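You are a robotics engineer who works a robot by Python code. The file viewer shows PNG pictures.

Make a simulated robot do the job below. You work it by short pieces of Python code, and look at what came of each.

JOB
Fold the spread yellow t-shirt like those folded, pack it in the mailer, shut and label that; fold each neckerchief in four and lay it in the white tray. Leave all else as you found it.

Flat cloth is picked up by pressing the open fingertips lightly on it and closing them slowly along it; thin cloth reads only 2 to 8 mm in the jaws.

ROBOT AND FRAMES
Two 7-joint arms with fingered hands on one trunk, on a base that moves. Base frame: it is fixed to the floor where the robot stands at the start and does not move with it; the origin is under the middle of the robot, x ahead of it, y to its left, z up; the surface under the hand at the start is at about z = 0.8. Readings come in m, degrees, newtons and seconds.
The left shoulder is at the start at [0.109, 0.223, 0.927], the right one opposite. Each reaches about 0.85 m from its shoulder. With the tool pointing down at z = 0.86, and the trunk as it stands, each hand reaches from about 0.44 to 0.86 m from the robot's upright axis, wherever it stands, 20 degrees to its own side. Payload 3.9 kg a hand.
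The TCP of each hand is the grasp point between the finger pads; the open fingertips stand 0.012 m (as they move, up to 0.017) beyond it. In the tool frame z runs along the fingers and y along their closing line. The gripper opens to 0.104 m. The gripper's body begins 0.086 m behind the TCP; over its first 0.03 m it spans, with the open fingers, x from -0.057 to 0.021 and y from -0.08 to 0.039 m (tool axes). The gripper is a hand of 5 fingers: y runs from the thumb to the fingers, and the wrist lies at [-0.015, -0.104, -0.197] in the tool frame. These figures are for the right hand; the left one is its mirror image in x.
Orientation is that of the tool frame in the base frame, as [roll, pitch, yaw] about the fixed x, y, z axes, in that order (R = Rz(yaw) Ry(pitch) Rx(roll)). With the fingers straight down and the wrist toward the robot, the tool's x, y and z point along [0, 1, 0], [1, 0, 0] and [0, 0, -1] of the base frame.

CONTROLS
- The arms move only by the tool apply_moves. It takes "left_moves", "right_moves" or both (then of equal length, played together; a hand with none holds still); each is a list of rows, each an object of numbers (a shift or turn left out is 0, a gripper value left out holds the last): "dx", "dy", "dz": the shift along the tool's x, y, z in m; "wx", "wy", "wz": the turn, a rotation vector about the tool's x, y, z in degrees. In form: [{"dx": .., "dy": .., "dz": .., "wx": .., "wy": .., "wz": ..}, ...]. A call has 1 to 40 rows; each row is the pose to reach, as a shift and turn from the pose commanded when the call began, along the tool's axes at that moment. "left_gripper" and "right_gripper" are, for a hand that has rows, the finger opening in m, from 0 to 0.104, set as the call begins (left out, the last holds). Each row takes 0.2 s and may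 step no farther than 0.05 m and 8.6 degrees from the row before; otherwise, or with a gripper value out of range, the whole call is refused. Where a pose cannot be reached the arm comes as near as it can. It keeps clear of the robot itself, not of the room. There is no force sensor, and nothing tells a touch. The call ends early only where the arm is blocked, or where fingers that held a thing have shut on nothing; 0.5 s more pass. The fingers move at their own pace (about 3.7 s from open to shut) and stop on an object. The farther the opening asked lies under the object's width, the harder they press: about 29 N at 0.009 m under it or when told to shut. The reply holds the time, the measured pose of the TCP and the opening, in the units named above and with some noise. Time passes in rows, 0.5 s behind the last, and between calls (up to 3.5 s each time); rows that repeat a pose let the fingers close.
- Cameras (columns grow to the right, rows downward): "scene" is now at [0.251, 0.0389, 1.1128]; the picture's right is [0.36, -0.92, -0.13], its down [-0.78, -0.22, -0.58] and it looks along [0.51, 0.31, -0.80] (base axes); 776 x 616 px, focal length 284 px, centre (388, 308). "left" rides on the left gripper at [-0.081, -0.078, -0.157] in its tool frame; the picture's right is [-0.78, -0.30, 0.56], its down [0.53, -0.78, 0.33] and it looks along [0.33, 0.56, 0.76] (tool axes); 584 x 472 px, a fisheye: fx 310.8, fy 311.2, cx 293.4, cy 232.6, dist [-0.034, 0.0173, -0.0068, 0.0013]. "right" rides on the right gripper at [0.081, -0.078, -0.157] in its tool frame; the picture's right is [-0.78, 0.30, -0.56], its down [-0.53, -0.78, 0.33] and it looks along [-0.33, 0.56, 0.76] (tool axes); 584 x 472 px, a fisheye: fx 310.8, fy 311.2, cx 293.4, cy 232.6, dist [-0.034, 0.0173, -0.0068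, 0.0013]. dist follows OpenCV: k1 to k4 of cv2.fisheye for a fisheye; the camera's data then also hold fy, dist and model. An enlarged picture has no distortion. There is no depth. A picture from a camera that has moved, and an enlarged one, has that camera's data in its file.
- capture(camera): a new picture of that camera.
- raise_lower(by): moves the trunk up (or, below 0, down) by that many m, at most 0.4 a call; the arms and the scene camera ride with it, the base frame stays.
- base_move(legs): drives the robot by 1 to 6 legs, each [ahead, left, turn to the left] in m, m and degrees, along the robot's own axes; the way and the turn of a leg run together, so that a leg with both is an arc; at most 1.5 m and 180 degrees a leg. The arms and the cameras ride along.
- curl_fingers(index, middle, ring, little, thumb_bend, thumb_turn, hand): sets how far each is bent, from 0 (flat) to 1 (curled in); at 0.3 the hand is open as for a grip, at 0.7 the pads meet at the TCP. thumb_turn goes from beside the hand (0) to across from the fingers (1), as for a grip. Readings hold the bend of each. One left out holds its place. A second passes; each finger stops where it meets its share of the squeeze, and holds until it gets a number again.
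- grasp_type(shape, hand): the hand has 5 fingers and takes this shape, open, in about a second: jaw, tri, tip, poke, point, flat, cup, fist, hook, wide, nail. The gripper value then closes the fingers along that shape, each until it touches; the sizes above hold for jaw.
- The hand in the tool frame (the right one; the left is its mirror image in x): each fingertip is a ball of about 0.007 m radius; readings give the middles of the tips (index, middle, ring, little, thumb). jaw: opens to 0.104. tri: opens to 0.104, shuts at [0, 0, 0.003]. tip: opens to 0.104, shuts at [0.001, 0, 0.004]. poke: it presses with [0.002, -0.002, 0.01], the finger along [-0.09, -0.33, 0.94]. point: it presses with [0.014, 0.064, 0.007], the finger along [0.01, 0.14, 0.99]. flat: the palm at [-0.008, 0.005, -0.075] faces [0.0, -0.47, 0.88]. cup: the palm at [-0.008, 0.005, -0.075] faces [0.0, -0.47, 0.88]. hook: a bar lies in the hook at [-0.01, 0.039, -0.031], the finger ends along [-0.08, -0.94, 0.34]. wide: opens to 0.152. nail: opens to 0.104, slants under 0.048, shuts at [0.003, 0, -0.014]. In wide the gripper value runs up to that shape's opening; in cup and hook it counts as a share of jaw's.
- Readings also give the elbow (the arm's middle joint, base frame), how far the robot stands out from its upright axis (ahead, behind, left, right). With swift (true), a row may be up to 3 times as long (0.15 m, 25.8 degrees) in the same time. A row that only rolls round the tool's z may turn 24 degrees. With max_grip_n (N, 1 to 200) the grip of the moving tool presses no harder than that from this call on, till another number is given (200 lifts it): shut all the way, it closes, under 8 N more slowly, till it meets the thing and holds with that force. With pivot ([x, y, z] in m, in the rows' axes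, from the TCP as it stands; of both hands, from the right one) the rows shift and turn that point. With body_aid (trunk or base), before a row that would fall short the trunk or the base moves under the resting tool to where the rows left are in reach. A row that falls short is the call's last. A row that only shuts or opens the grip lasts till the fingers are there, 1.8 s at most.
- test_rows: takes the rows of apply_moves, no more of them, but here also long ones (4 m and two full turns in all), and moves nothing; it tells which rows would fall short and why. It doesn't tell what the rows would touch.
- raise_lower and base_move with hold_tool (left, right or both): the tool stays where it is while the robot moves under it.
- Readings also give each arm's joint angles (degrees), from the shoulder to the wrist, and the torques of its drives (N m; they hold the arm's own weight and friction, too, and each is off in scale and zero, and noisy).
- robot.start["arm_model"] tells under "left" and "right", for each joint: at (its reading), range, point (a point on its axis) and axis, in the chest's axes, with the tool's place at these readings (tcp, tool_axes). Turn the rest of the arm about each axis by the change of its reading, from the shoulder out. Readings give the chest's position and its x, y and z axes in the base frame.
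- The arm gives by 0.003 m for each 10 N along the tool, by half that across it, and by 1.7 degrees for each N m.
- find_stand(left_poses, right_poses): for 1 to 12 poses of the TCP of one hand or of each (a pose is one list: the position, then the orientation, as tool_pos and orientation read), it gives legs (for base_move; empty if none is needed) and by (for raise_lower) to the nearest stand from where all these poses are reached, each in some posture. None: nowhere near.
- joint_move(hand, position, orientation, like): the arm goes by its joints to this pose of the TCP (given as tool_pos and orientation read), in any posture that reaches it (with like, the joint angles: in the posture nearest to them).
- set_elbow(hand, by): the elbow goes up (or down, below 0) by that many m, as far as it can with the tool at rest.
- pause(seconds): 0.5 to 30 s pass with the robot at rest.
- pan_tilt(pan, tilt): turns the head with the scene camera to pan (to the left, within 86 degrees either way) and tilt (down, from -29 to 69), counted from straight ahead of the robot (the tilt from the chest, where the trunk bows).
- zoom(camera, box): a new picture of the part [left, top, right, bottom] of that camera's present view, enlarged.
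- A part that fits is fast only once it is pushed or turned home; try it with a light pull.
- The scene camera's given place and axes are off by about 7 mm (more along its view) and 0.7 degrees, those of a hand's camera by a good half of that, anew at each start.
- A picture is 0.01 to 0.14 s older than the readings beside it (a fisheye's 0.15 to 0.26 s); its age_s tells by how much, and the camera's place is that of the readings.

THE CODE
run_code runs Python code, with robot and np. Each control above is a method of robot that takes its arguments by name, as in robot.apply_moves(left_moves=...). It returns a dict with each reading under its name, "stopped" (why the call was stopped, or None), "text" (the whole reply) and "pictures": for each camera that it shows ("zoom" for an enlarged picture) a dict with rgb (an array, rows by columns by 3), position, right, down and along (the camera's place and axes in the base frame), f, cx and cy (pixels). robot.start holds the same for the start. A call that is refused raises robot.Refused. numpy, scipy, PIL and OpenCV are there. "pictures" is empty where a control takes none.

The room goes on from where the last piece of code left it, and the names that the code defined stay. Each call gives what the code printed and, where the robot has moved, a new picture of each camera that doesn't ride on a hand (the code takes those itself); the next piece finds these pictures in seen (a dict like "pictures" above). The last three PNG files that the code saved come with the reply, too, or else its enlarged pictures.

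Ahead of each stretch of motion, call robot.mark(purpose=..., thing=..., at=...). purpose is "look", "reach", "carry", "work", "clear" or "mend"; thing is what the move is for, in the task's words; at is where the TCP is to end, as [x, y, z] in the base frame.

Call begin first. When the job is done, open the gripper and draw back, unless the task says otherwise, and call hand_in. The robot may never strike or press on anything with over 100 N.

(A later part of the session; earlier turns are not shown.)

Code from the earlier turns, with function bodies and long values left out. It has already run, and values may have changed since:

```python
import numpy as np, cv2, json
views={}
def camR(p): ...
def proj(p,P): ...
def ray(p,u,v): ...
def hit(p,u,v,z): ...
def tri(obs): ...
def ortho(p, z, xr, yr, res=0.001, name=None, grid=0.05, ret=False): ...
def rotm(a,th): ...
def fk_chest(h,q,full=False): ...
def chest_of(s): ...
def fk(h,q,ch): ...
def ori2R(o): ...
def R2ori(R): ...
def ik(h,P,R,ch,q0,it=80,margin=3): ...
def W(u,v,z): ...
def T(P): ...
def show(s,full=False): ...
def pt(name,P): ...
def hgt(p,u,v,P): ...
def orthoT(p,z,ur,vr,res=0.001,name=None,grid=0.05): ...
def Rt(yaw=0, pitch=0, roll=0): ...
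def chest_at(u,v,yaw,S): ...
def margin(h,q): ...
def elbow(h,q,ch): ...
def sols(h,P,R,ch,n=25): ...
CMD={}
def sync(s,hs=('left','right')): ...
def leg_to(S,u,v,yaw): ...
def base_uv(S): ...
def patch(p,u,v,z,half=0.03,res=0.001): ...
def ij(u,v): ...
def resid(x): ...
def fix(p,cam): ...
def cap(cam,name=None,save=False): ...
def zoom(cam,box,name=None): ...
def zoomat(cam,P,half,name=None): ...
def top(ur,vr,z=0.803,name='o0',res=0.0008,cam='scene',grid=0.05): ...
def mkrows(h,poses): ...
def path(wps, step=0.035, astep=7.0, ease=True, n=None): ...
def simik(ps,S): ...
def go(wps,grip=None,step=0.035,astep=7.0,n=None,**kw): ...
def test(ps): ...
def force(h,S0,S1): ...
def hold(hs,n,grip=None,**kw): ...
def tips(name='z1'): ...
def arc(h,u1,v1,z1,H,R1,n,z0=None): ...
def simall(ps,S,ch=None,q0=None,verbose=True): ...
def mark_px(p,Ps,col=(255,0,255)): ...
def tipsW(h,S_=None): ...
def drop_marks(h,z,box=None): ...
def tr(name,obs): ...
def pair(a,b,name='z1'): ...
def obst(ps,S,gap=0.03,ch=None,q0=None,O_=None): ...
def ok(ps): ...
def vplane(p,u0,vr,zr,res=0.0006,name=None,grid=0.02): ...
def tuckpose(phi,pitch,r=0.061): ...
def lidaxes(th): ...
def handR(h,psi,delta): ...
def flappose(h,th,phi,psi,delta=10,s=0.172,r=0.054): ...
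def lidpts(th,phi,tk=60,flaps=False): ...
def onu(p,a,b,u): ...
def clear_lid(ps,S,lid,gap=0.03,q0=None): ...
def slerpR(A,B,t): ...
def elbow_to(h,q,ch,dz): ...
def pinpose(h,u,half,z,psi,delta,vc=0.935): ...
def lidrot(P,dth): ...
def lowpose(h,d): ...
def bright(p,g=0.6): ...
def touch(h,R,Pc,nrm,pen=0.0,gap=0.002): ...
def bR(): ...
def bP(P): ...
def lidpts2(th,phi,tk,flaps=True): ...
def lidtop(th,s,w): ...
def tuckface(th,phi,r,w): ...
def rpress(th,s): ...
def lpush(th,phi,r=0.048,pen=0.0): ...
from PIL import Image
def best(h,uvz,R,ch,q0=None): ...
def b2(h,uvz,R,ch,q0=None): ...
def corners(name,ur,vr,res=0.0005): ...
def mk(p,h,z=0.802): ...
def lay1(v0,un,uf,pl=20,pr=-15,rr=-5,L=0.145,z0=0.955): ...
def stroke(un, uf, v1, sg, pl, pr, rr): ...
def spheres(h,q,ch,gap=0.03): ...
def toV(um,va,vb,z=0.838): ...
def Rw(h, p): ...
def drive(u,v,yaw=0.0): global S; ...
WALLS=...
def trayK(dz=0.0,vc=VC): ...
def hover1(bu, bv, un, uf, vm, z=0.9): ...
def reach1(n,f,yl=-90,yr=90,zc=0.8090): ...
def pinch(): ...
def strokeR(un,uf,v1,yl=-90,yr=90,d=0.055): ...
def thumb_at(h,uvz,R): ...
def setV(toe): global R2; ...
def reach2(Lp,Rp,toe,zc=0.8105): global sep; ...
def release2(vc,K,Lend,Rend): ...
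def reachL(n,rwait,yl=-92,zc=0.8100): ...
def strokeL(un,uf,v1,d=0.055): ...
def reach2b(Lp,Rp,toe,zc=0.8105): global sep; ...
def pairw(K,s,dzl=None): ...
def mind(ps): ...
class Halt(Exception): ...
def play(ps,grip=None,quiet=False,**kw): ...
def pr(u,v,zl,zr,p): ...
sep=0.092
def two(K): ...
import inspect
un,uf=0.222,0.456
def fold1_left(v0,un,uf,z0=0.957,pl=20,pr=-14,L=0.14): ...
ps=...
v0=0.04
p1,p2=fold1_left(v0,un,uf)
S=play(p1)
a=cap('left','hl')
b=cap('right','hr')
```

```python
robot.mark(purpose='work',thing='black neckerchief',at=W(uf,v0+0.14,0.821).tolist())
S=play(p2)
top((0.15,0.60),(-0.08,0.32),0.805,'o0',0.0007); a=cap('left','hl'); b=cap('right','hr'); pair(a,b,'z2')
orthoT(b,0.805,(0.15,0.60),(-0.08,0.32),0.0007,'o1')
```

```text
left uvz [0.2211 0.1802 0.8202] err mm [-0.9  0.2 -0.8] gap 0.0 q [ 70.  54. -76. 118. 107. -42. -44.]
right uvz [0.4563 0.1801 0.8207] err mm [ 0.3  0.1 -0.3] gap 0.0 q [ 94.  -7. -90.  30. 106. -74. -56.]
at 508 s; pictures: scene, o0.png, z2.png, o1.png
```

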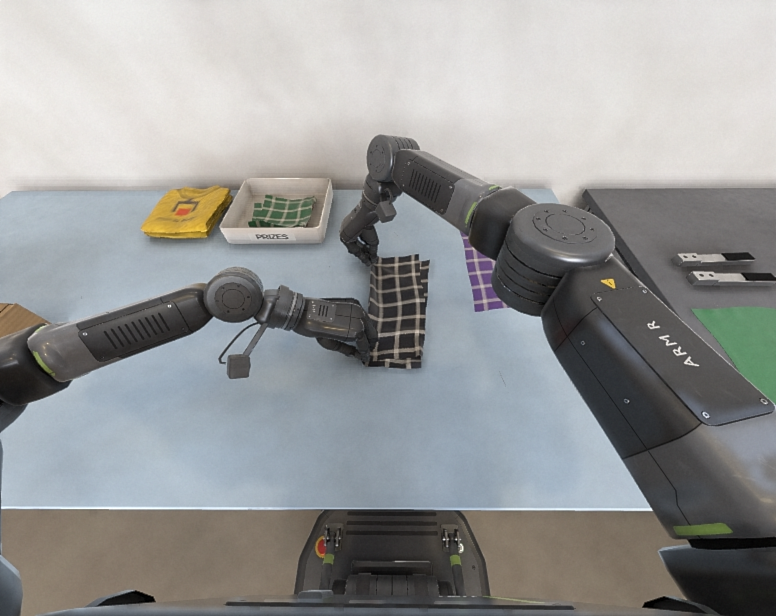

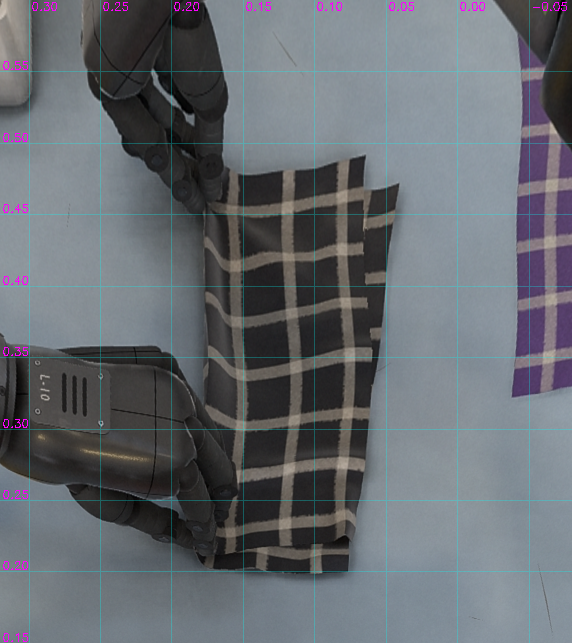

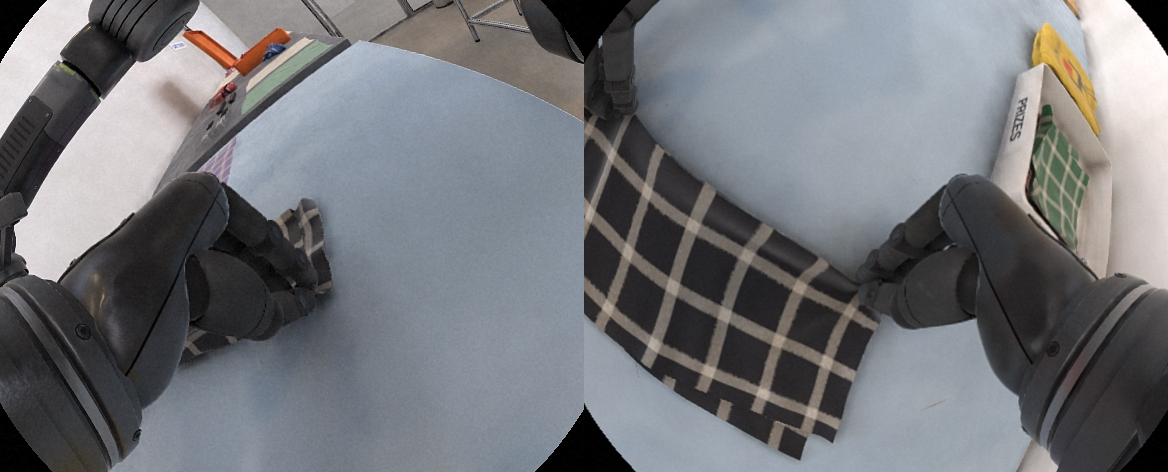

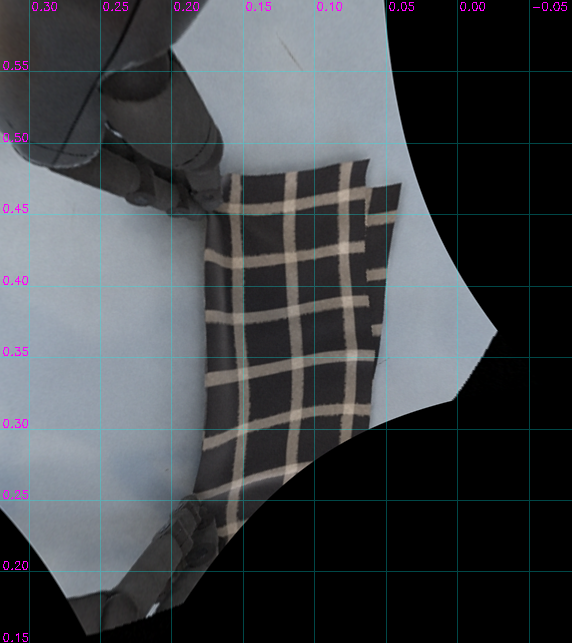

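```python
ps=strokeL(un,uf,0.18)
simall(ps,S); obst(ps,S,0.024,O_=WALLS); print(mind(ps).min())
if ok(ps):
    robot.mark(purpose='clear',thing='black neckerchief',at=ps['right'][-1][0].tolist())
    S=play(ps,{'left':0.024,'right':0.024},max_grip_n=11)
    top((0.15,0.60),(-0.08,0.32),0.805,'o0',0.0007); a=cap('left','hl'); b=cap('right','hr'); pair(a,b,'z2')
    orthoT(b,0.805,(0.15,0.60),(-0.08,0.32),0.0007,'o1')
```

```text
n 11 margin {'left': 23, 'right': 15} err {'left': np.float64(0.0002), 'right': np.float64(0.0002)} dist (np.float64(0.086), 10, (np.int64(11), np.int64(15))) {'left': [87.0, 57.0, -79.0, 120.0, 97.0, -59.0, -18.0], 'right': [93.0, 7.0, -85.0, 57.0, 108.0, -56.0, -38.0]}
left {}
right {'front': (0.046, 6, 8), 'right': (0.046, 6, 8)}
0.086
left uvz [0.2461 0.2501 0.8646] err mm [-0.9  0.1 -0.4] gap 0.0239 q [ 86.  57. -79. 121.  96. -59. -18.]
right uvz [0.4361 0.2198 0.8642] err mm [ 0.1 -0.2 -0.8] gap 0.0239 q [ 94.   8. -86.  58. 109. -55. -38.]
at 512 s; pictures: scene, o0.png, z2.png, o1.png
```

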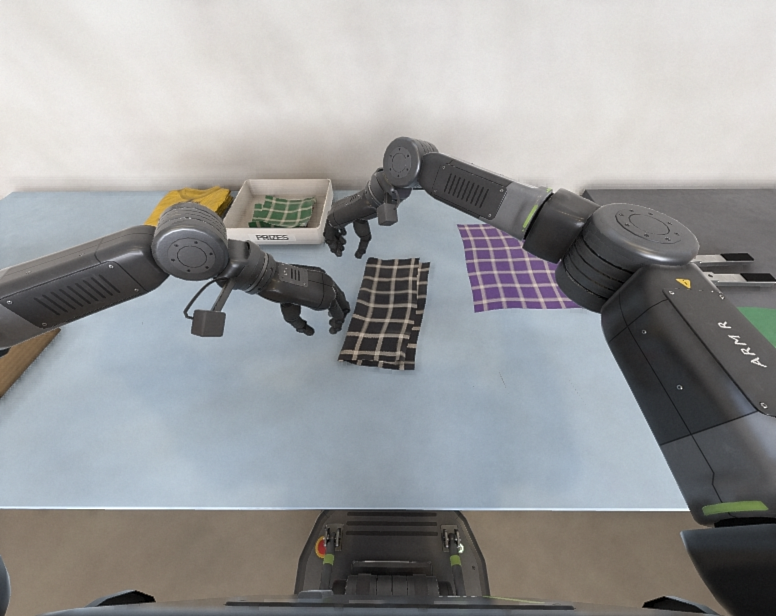

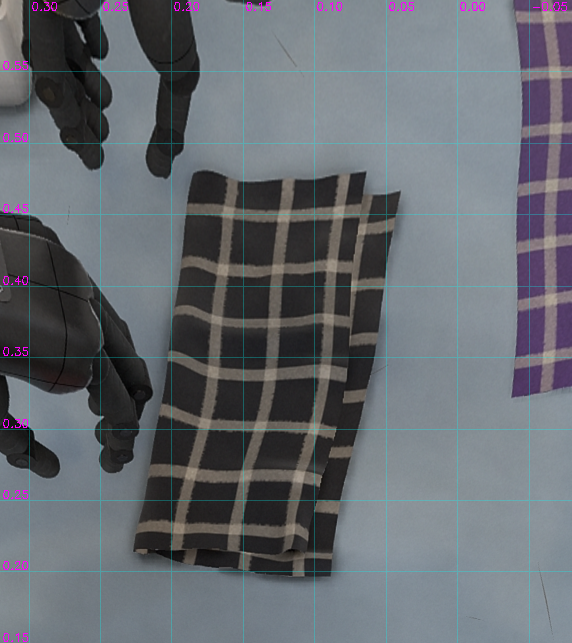

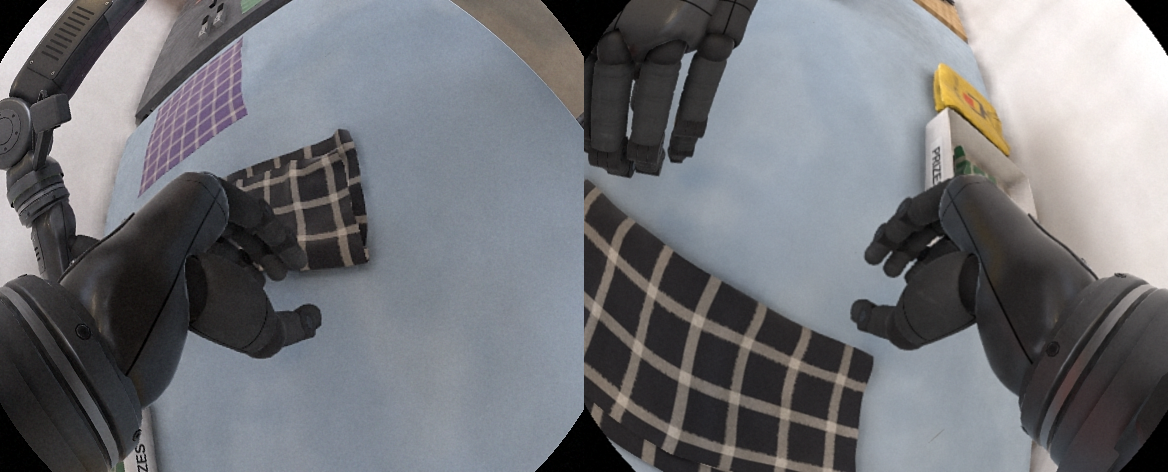

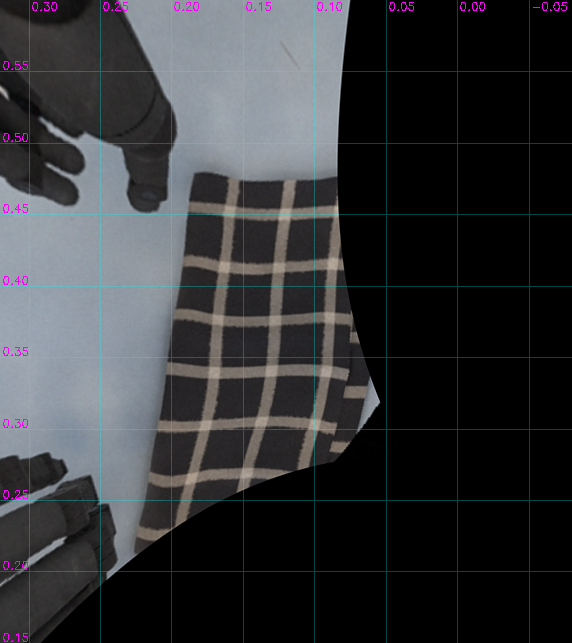

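```python
Lp,Rp=(0.349,0.183),(0.338,0.091)
ps=reach2b(Lp,Rp,17)
q=simall(ps,S); print(mind(ps)); obst(ps,S,0.038,O_=WALLS); print(ok(ps))
for h in ps:
    tp=np.array(S[h+'_fingertips']).copy(); tp[:4,1]+=0.007; tp[4,1]-=0.007
    P,R=ps[h][-1]; print(h,np.round(T(P+tp@R.T),4).tolist())
```

```text
sep 0.0927 angle -6.8
n 13 margin {'left': 24, 'right': 27} err {'left': np.float64(0.0003), 'right': np.float64(0.0)} dist (np.float64(-0.006), 12, (np.int64(15), np.int64(15))) {'left': [81.0, 42.0, -84.0, 112.0, 51.0, -55.0, 56.0], 'right': [96.0, 35.0, -103.0, 116.0, 41.0, -60.0, 90.0]}
[ 0.094  0.089  0.09   0.097  0.098  0.089  0.079  0.074  0.074  0.058
  0.029 -0.006 -0.006]
left {}
right {}
True
left [[0.3701, 0.1665, 0.8091], [0.3779, 0.1812, 0.8058], [0.3856, 0.1978, 0.8065], [0.3913, 0.2108, 0.8168], [0.3246, 0.1929, 0.8063]]
right [[0.3628, 0.1026, 0.8095], [0.3656, 0.0861, 0.8062], [0.3687, 0.0681, 0.8067], [0.3741, 0.0535, 0.8154], [0.312, 0.087, 0.8055]]
at 512 s; pictures: scene
```

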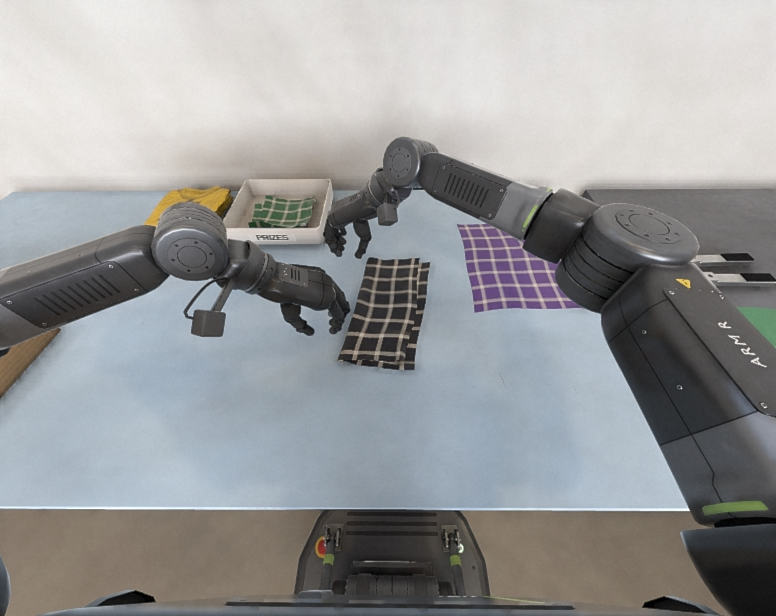

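```python
Lp,Rp=(0.349,0.185),(0.339,0.094)
ps=reach2b(Lp,Rp,17); print(mind(ps).min())
if ok(ps):
    robot.mark(purpose='reach',thing='black neckerchief',at=W(*Rp,0.8105).tolist())
    S=play(ps,{'left':0.038,'right':0.038})
    for h in ps: print(h,np.round(T(tipsW(h)),4).tolist())
    top((0.15,0.60),(-0.08,0.32),0.805,'o0',0.0007); a=cap('left','hl'); b=cap('right','hr'); Image.fromarray(np.hstack([mk(a,'left'),mk(b,'right')])).save('z2.png')
```

```text
sep 0.0915 angle -6.3
-0.007
left uvz [0.348  0.1844 0.8143] err mm [-1.  -0.6  3.8] gap 0.0369 q [ 81.  42. -83. 112.  51. -56.  57.]
right uvz [0.3385 0.0931 0.8142] err mm [-0.5 -0.9  3.7] gap 0.0372 q [  95.   35. -102.  115.   42.  -60.   88.]
left [[0.3693, 0.1678, 0.8132], [0.3764, 0.1836, 0.8098], [0.3836, 0.199, 0.8104], [0.3906, 0.2133, 0.8196], [0.3236, 0.1942, 0.8104]]
right [[0.3627, 0.1049, 0.8132], [0.367, 0.0882, 0.81], [0.3702, 0.0712, 0.8105], [0.3754, 0.0557, 0.8194], [0.313, 0.0893, 0.8093]]
at 515 s; pictures: scene, o0.png, z2.png
```

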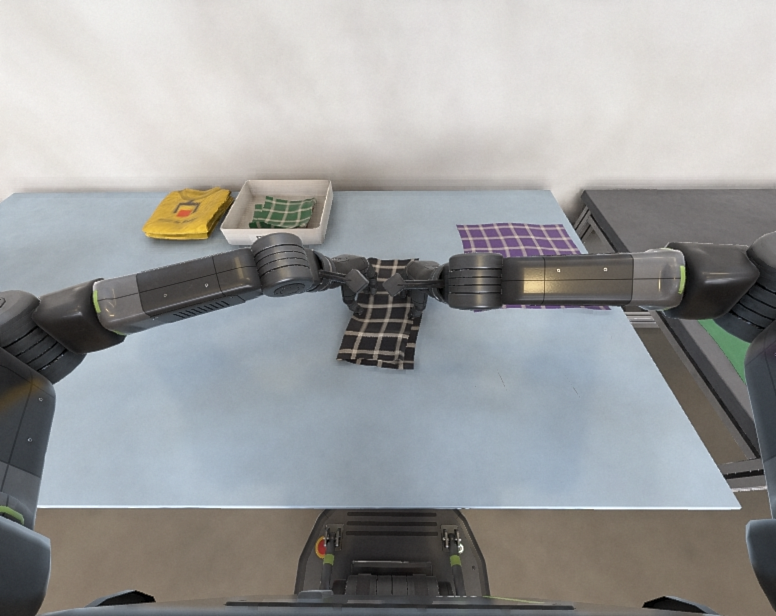

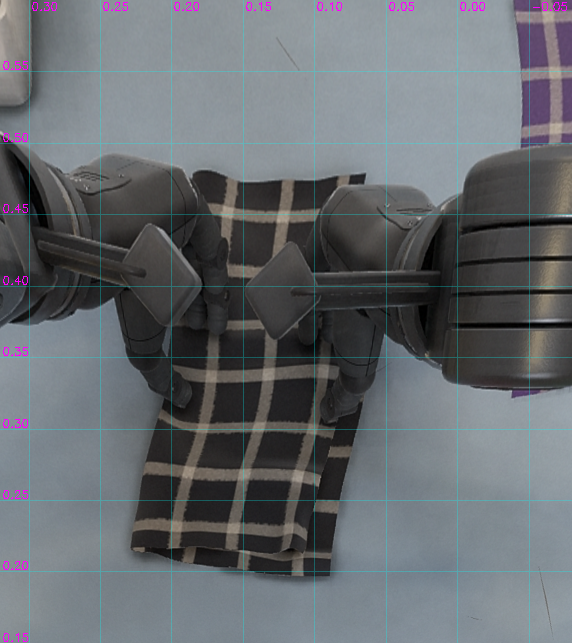

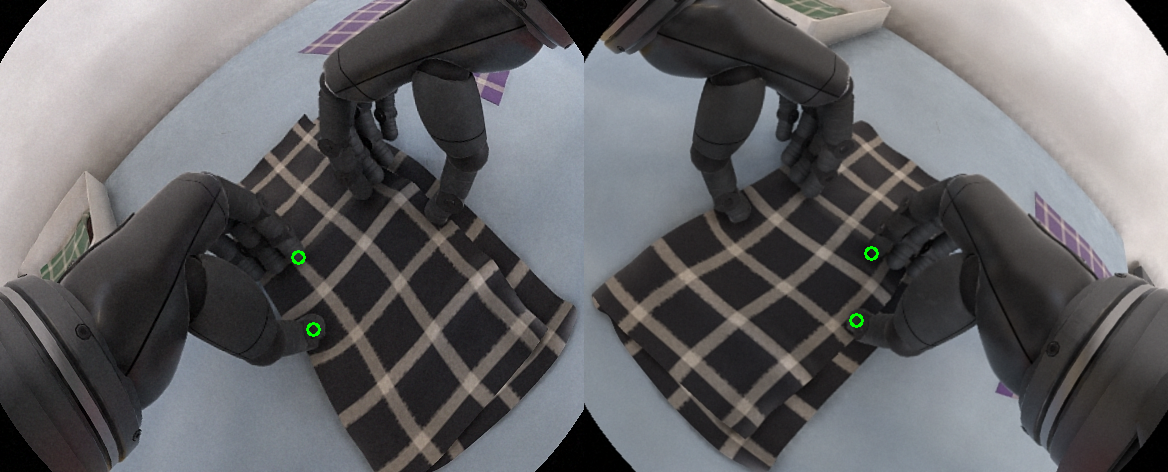

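```python
robot.mark(purpose='work',thing='black neckerchief',at=W(*Rp,0.8105).tolist())
S=hold(['left','right'],1,{'left':0.0,'right':0.0},max_grip_n=7)
print(S['clock']); tips('z1')
top((0.15,0.60),(-0.08,0.32),0.805,'o0',0.0007)
a=cap('left','hl'); b=cap('right','hr'); pair(a,b,'z2')
```

```text
left uvz [0.3496 0.1826 0.8149] err mm [ 0.6 -2.4  4.4] gap 0.0 q [ 81.  42. -83. 112.  50. -56.  57.]
right uvz [0.3396 0.0949 0.814 ] err mm [0.6 0.9 3.5] gap 0.0 q [  95.   35. -102.  115.   42.  -60.   89.]
517.0
at 517 s; pictures: scene, z1.png, o0.png, z2.png
```

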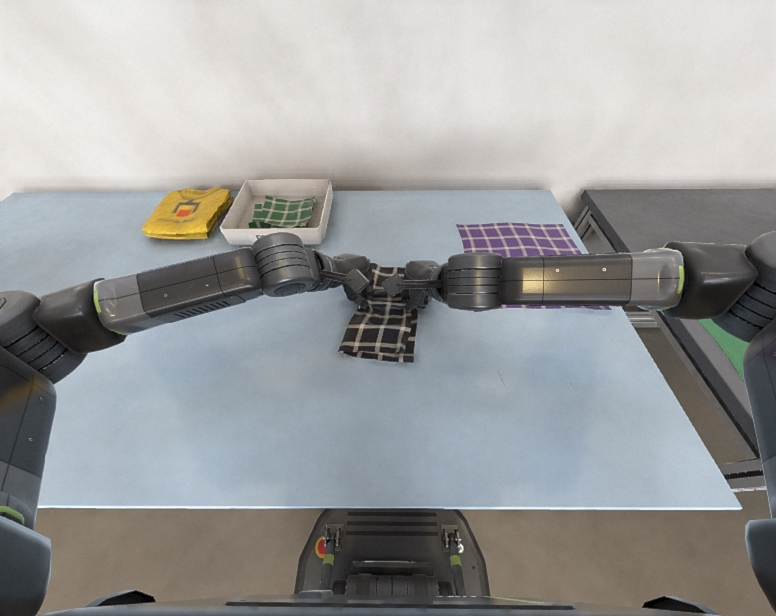

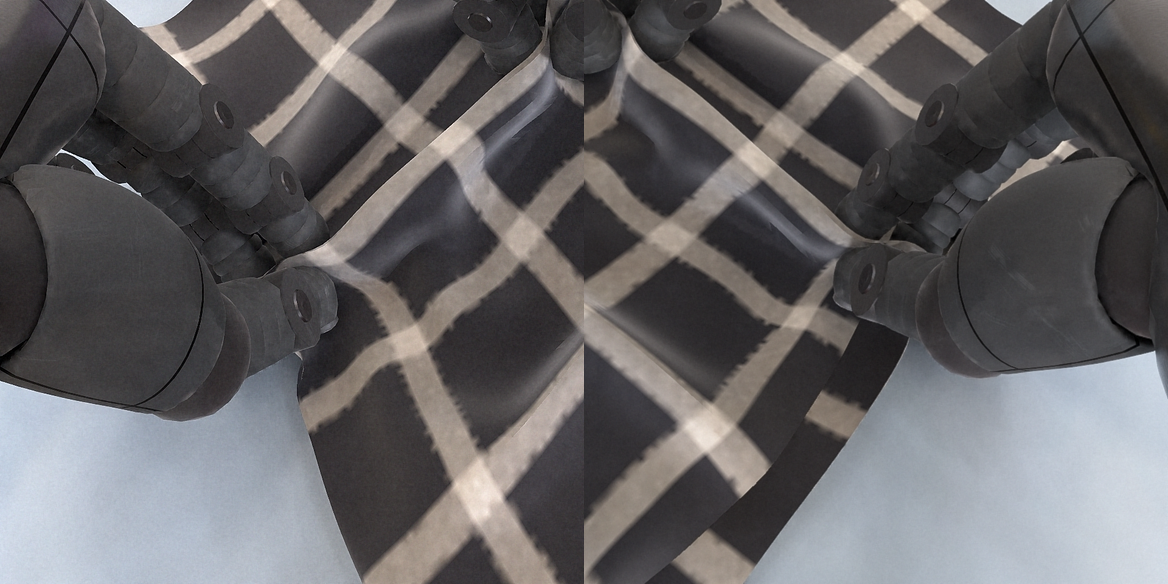

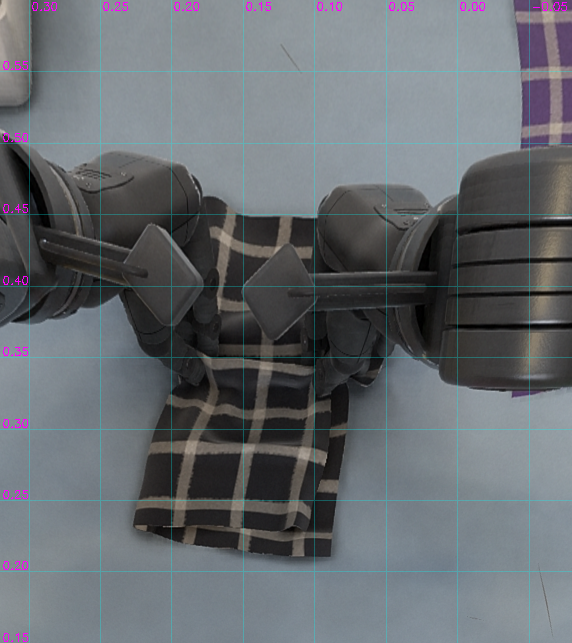

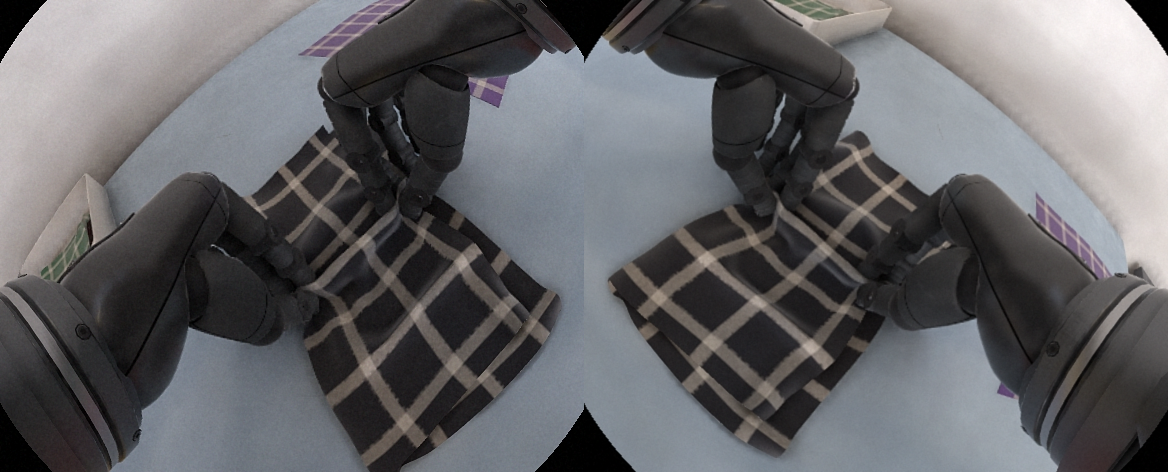

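```python
wp=pairw([(0.348,0.132,0.92,0),(0.36,0.119,1.015,4)],sep)
first={h:(CMD[h][0]+np.array([0,0,0.035]),CMD[h][1]) for h in wp}
ps=path({h:[first[h]]+wp[h] for h in wp},step=0.022)
simall(ps,S); print(mind(ps)); obst(ps,S,0.0,O_=WALLS)
if ok(ps):
    robot.mark(purpose='work',thing='black neckerchief',at=ps['right'][-1][0].tolist())
    S=play(ps,{'left':0.0,'right':0.0},max_grip_n=12)
    a=cap('left','hl'); b=cap('right','hr'); pair(a,b,'z2'); tips('z1'); zoom('scene',[290,130,490,350],'z3')
    print(T(S['left_elbow']),T(S['right_elbow']))
```

```text
n 11 margin {'left': 29, 'right': 28} err {'left': np.float64(0.0002), 'right': np.float64(0.0002)} dist (np.float64(-0.008), 3, (np.int64(15), np.int64(15))) {'left': [102.0, 36.0, -73.0, 110.0, 67.0, -76.0, 61.0], 'right': [116.0, 39.0, -91.0, 111.0, 74.0, -64.0, 65.0]}
[-0.007 -0.007 -0.007 -0.008 -0.008 -0.007 -0.007 -0.007 -0.007 -0.007
 -0.007]
left {}
right {}
left uvz [0.3592 0.1636 1.0148] err mm [-0.8 -1.2 -0.2] gap 0.0 q [102.  36. -73. 111.  67. -76.  62.]
right uvz [0.3598 0.0732 1.0146] err mm [-0.2  0.  -0.4] gap 0.0 q [116.  40. -90. 112.  74. -64.  65.]
[0.16489514 0.52453869 1.102     ] [ 0.14139195 -0.29178514  1.158     ]
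at 520 s; pictures: scene, z2.png, z1.png, z3.png
```

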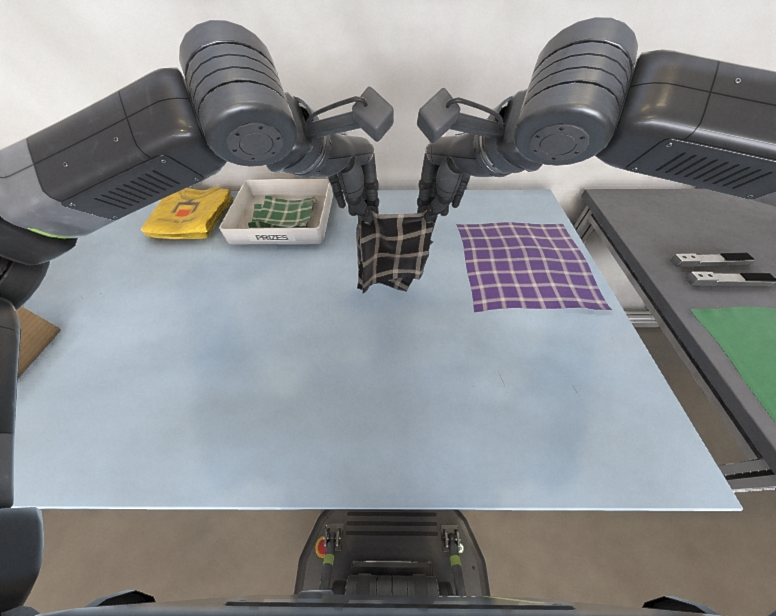

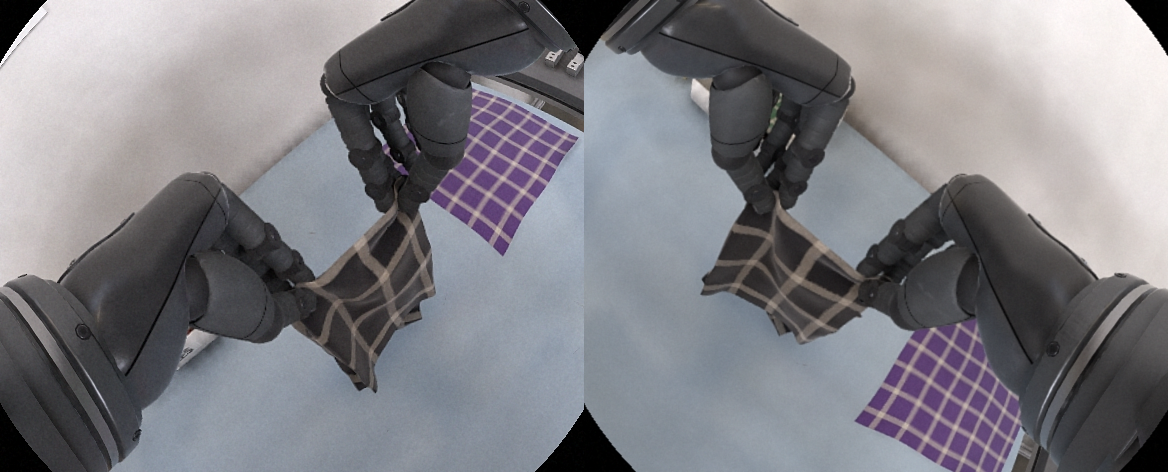

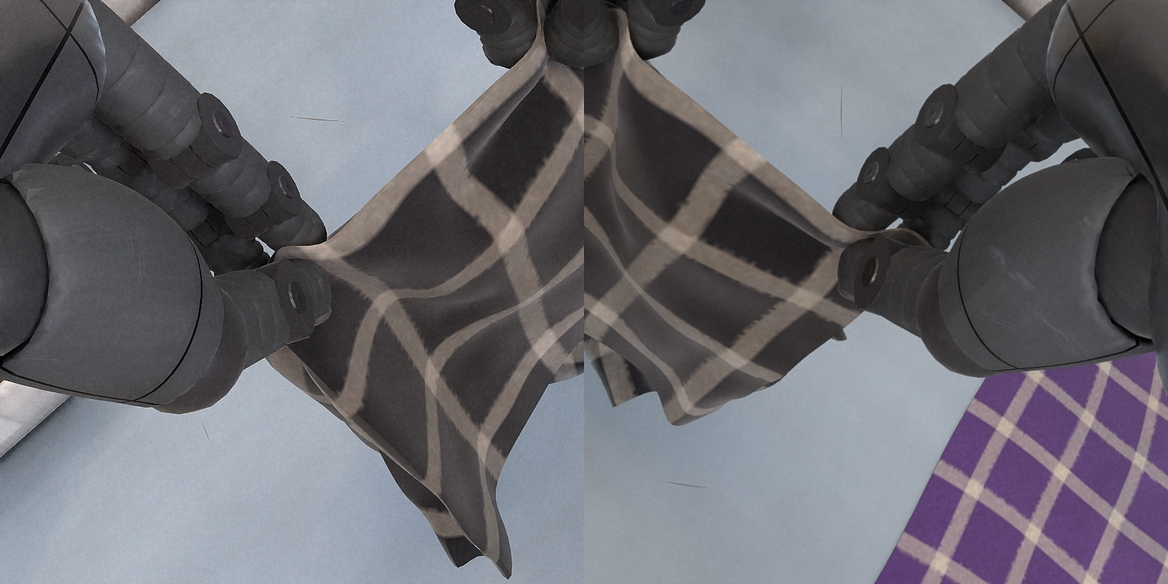

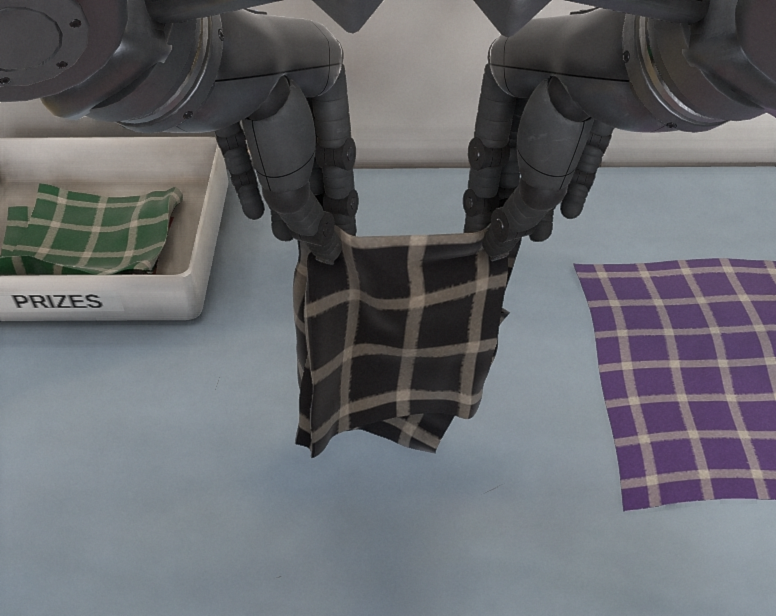

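```python
za=zoom('left',[270,180,490,400],'za'); zb=zoom('right',[90,170,310,390],'zb'); pair(za,zb,'z1'); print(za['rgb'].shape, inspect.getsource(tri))
```

```text
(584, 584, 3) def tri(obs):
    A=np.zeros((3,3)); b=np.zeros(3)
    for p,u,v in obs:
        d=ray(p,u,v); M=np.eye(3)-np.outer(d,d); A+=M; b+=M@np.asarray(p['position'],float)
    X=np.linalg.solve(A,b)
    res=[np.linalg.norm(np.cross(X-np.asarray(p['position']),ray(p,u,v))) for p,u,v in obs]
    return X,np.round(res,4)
at 520 s; pictures: za.png, zb.png, z1.png
```

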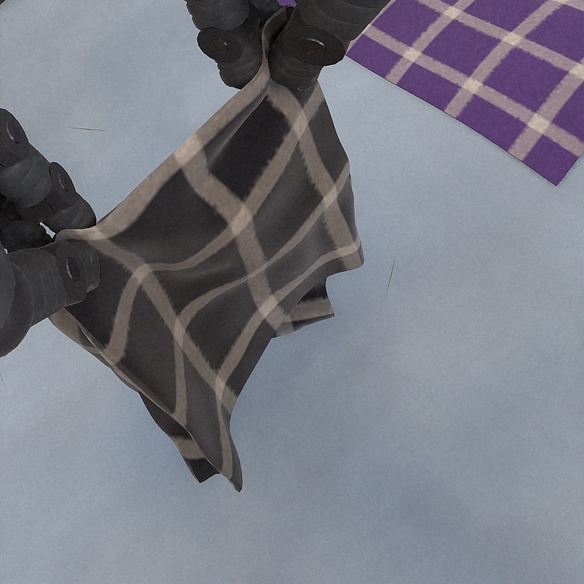

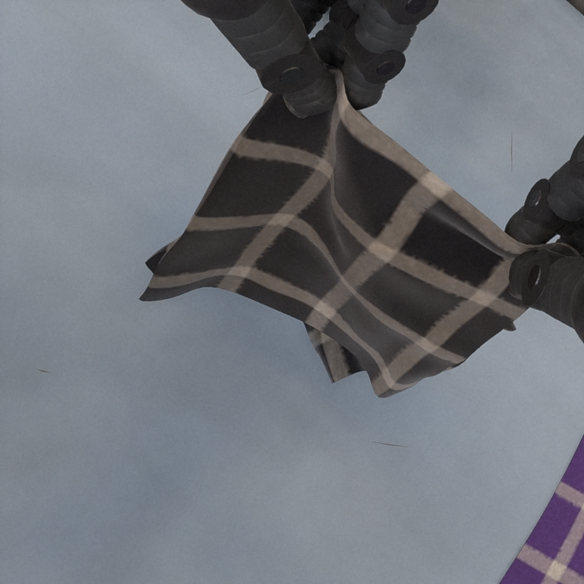

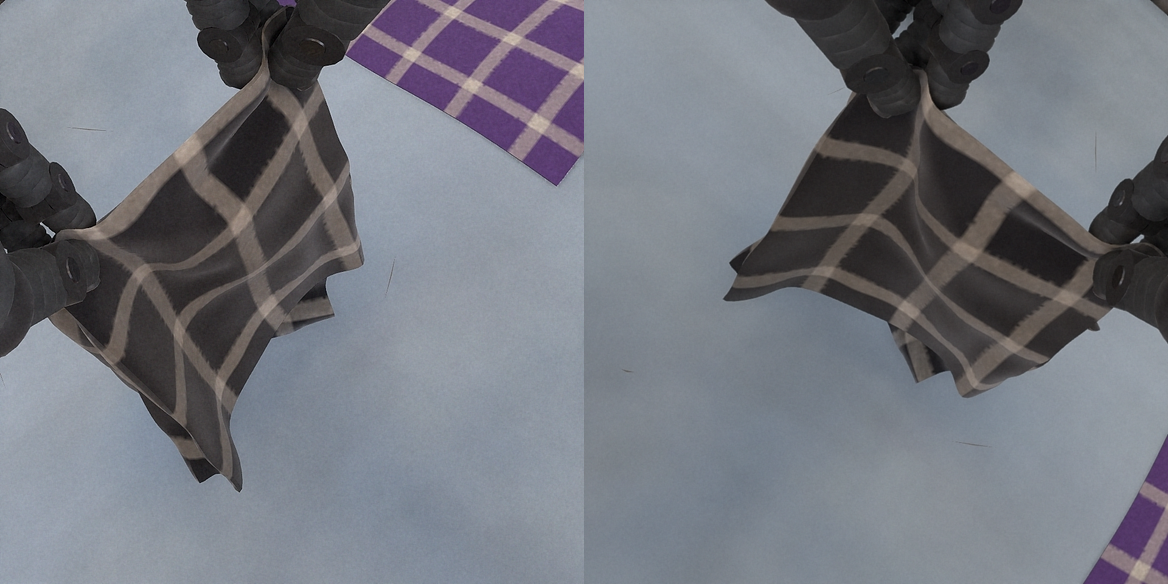

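```python
z3=views['z3']
tr('near-left',[(za,240,491),(zb,140,300),(z3,313,458)])
tr('far-left',[(za,201,483),(zb,146,264),(z3,296,443)])
tr('top right',[(za,362,263),(zb,381,397),(z3,470,420)])
tr('inner',[(za,334,316),(zb,334,382),(z3,437,452)])
tr('far right?',[(zb,516,329),(z3,509,316)])
```

```text
near-left [0.2994 0.1778 0.892 ] [0.0003 0.0006 0.0003]
far-left [0.3101 0.1884 0.8933] [0.0005 0.0004 0.0004]
top right [0.3333 0.0785 0.8895] [0.0003 0.0004 0.0001]
inner [0.3344 0.0985 0.8559] [0.0007 0.0009 0.0004]
far right? [0.374  0.0557 0.9408] [0.0003 0.0003]
at 520 s; pictures: none, as the robot has not moved
```

```python
za2=zoom('left',[365,150,455,240],'za2'); zb2=zoom('right',[255,235,345,325],'zb2'); pair(za2,zb2,'z1')
zc2=zoom('scene',[400,185,460,265],'z2')
for n in ('z1','z2'):
    im=np.array(Image.open(n+'.png')).astype(float); Image.fromarray((255*(im/255)**0.55).astype(np.uint8)).save(n+'.png')
```

```text
at 520 s; pictures: zb2.png, z1.png, z2.png
```

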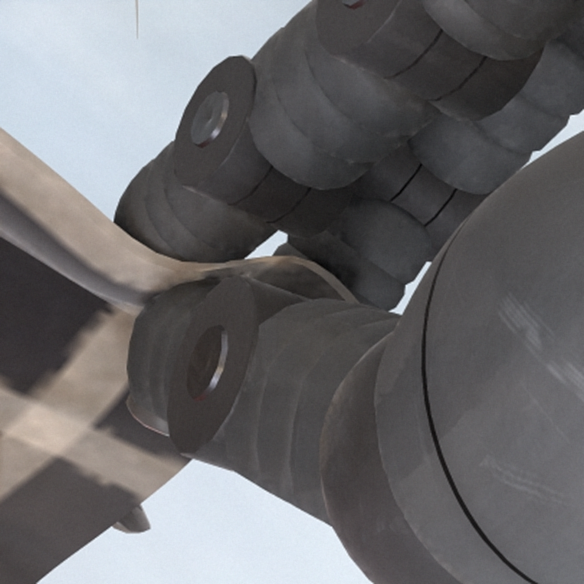

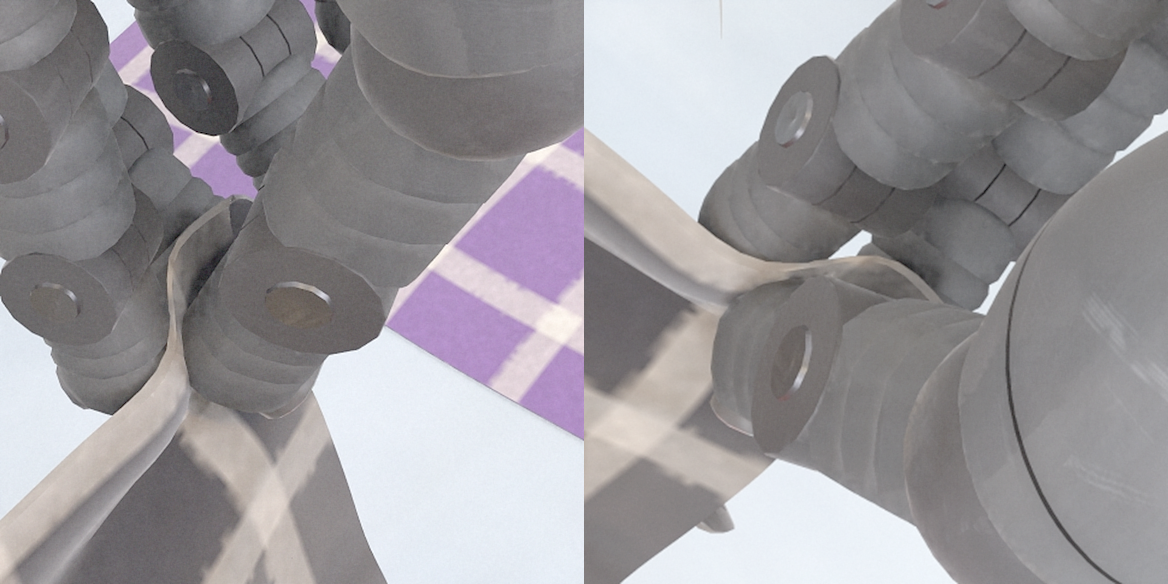

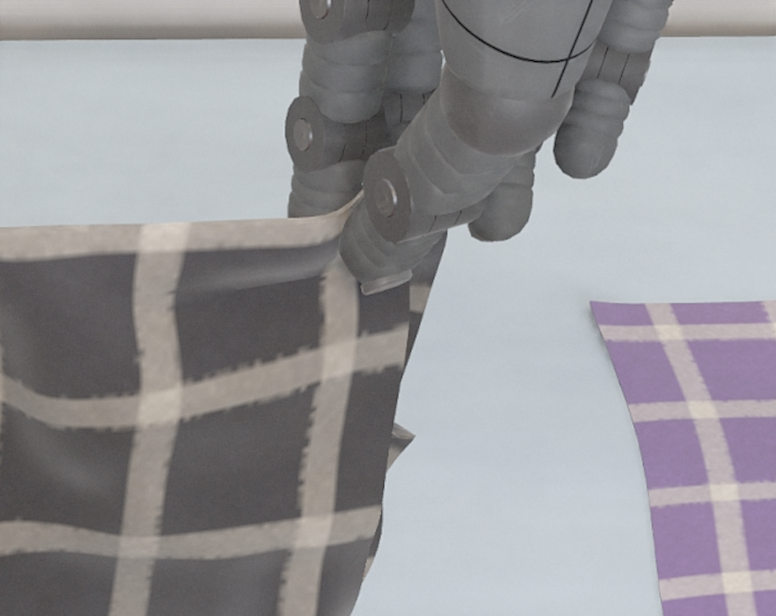

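```python
print(WALLS)
robot.mark(purpose='carry',thing='black neckerchief',at=W(0.382,0.366,1.015).tolist())
drive(-0.135,0.418)
a=cap('left','hl'); b=cap('right','hr'); pair(a,b,'z2'); zoom('scene',[290,130,490,350],'z3')
print(T(S['left_elbow']),T(S['right_elbow']))
```

```text
{'front': [[0.531, 0.536], [0.298, 0.539], [0.8, 0.848]], 'back': [[0.742, 0.747], [0.298, 0.539], [0.8, 0.848]], 'right': [[0.531, 0.747], [0.298, 0.303], [0.8, 0.848]], 'left': [[0.531, 0.747], [0.534, 0.539], [0.8, 0.848]], 'wall': [[0.78, 1.0], [-1, 2], [0, 2]], 'stack': [[0.53, 0.75], [0.56, 0.76], [0.8, 0.86]], 'mailer': [[0.02, 0.3], [0.775, 1.11], [0.8, 0.915]]}
None [-0.136  0.415  0.   ] 0.0 522.9
left [0.381  0.4528 1.0151] 0.0
right [0.3817 0.3626 1.0148] 0.0
[0.18747377 0.81434933 1.102     ] [ 0.16283523 -0.00281769  1.158     ]
at 524 s; pictures: scene, z2.png, z3.png
```

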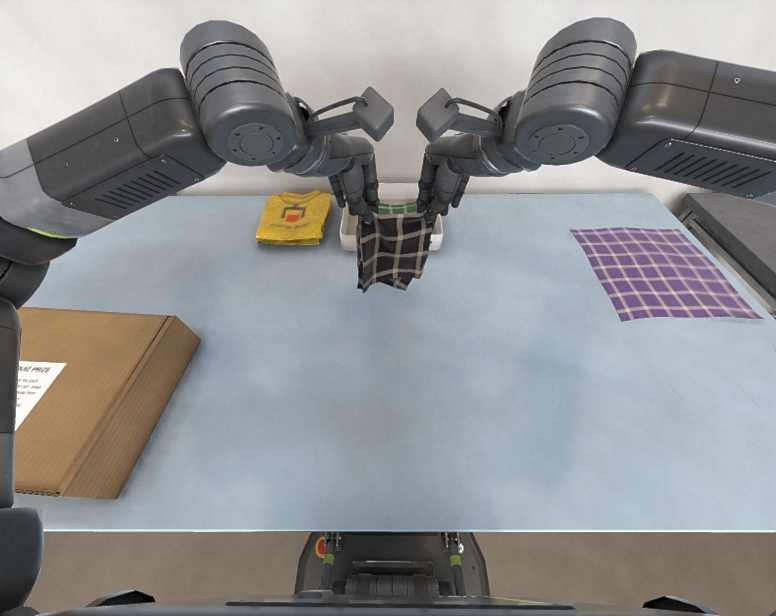

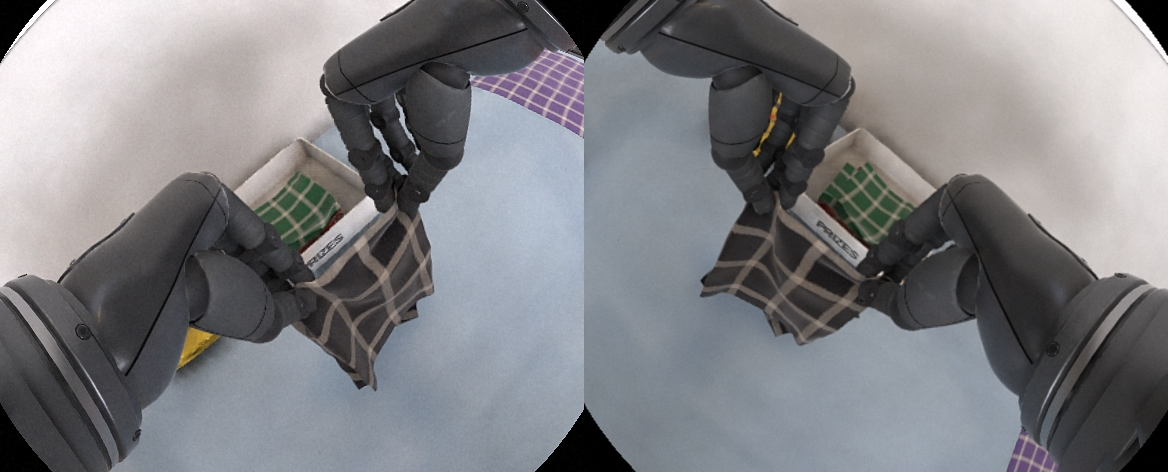

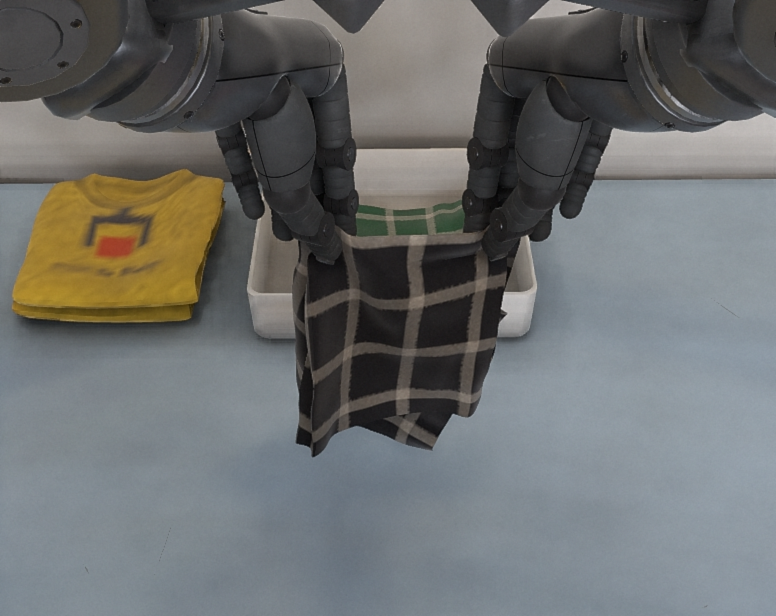

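```python
vc=0.413
ps=path(pairw([(0.54,vc,1.036,19),(0.655,vc,1.024,31),(0.708,vc,0.998,37)],sep),step=0.028)
simall(ps,S); print(mind(ps).min()); obst(ps,S,0.0,O_=WALLS)
if ok(ps):
    robot.mark(purpose='carry',thing='black neckerchief',at=ps['right'][-1][0].tolist())
    S=play(ps)
    za=zoom('left',[230,150,520,440],'za'); zb=zoom('right',[60,150,350,440],'zb'); pair(za,zb,'z1'); z3=zoom('scene',[320,110,460,270],'z3')
    print(T(S['left_elbow']),T(S['right_elbow']))
```

```text
n 13 margin {'left': 30, 'right': 30} err {'left': np.float64(0.0002), 'right': np.float64(0.0003)} dist (np.float64(-0.008), 0, (np.int64(15), np.int64(15))) {'left': [95.0, 7.0, -76.0, 33.0, 62.0, -20.0, 14.0], 'right': [100.0, 7.0, -92.0, 34.0, 71.0, -16.0, 21.0]}
-0.008
left {'wall': (0.049, 12, 2)}
right {'wall': (0.049, 12, 2)}
left uvz [0.7092 0.4578 0.9984] err mm [ 1.2 -1.   0.4] gap 0.0 q [ 95.   7. -76.  34.  61. -21.  14.]
right uvz [0.7093 0.3672 0.999 ] err mm [1.3 0.  1. ] gap 0.0 q [ 99.   8. -90.  34.  71. -17.  20.]
[0.23905964 0.65712688 1.066     ] [0.23929089 0.16582255 1.0851    ]
at 528 s; pictures: scene, zb.png, z1.png, z3.png
```

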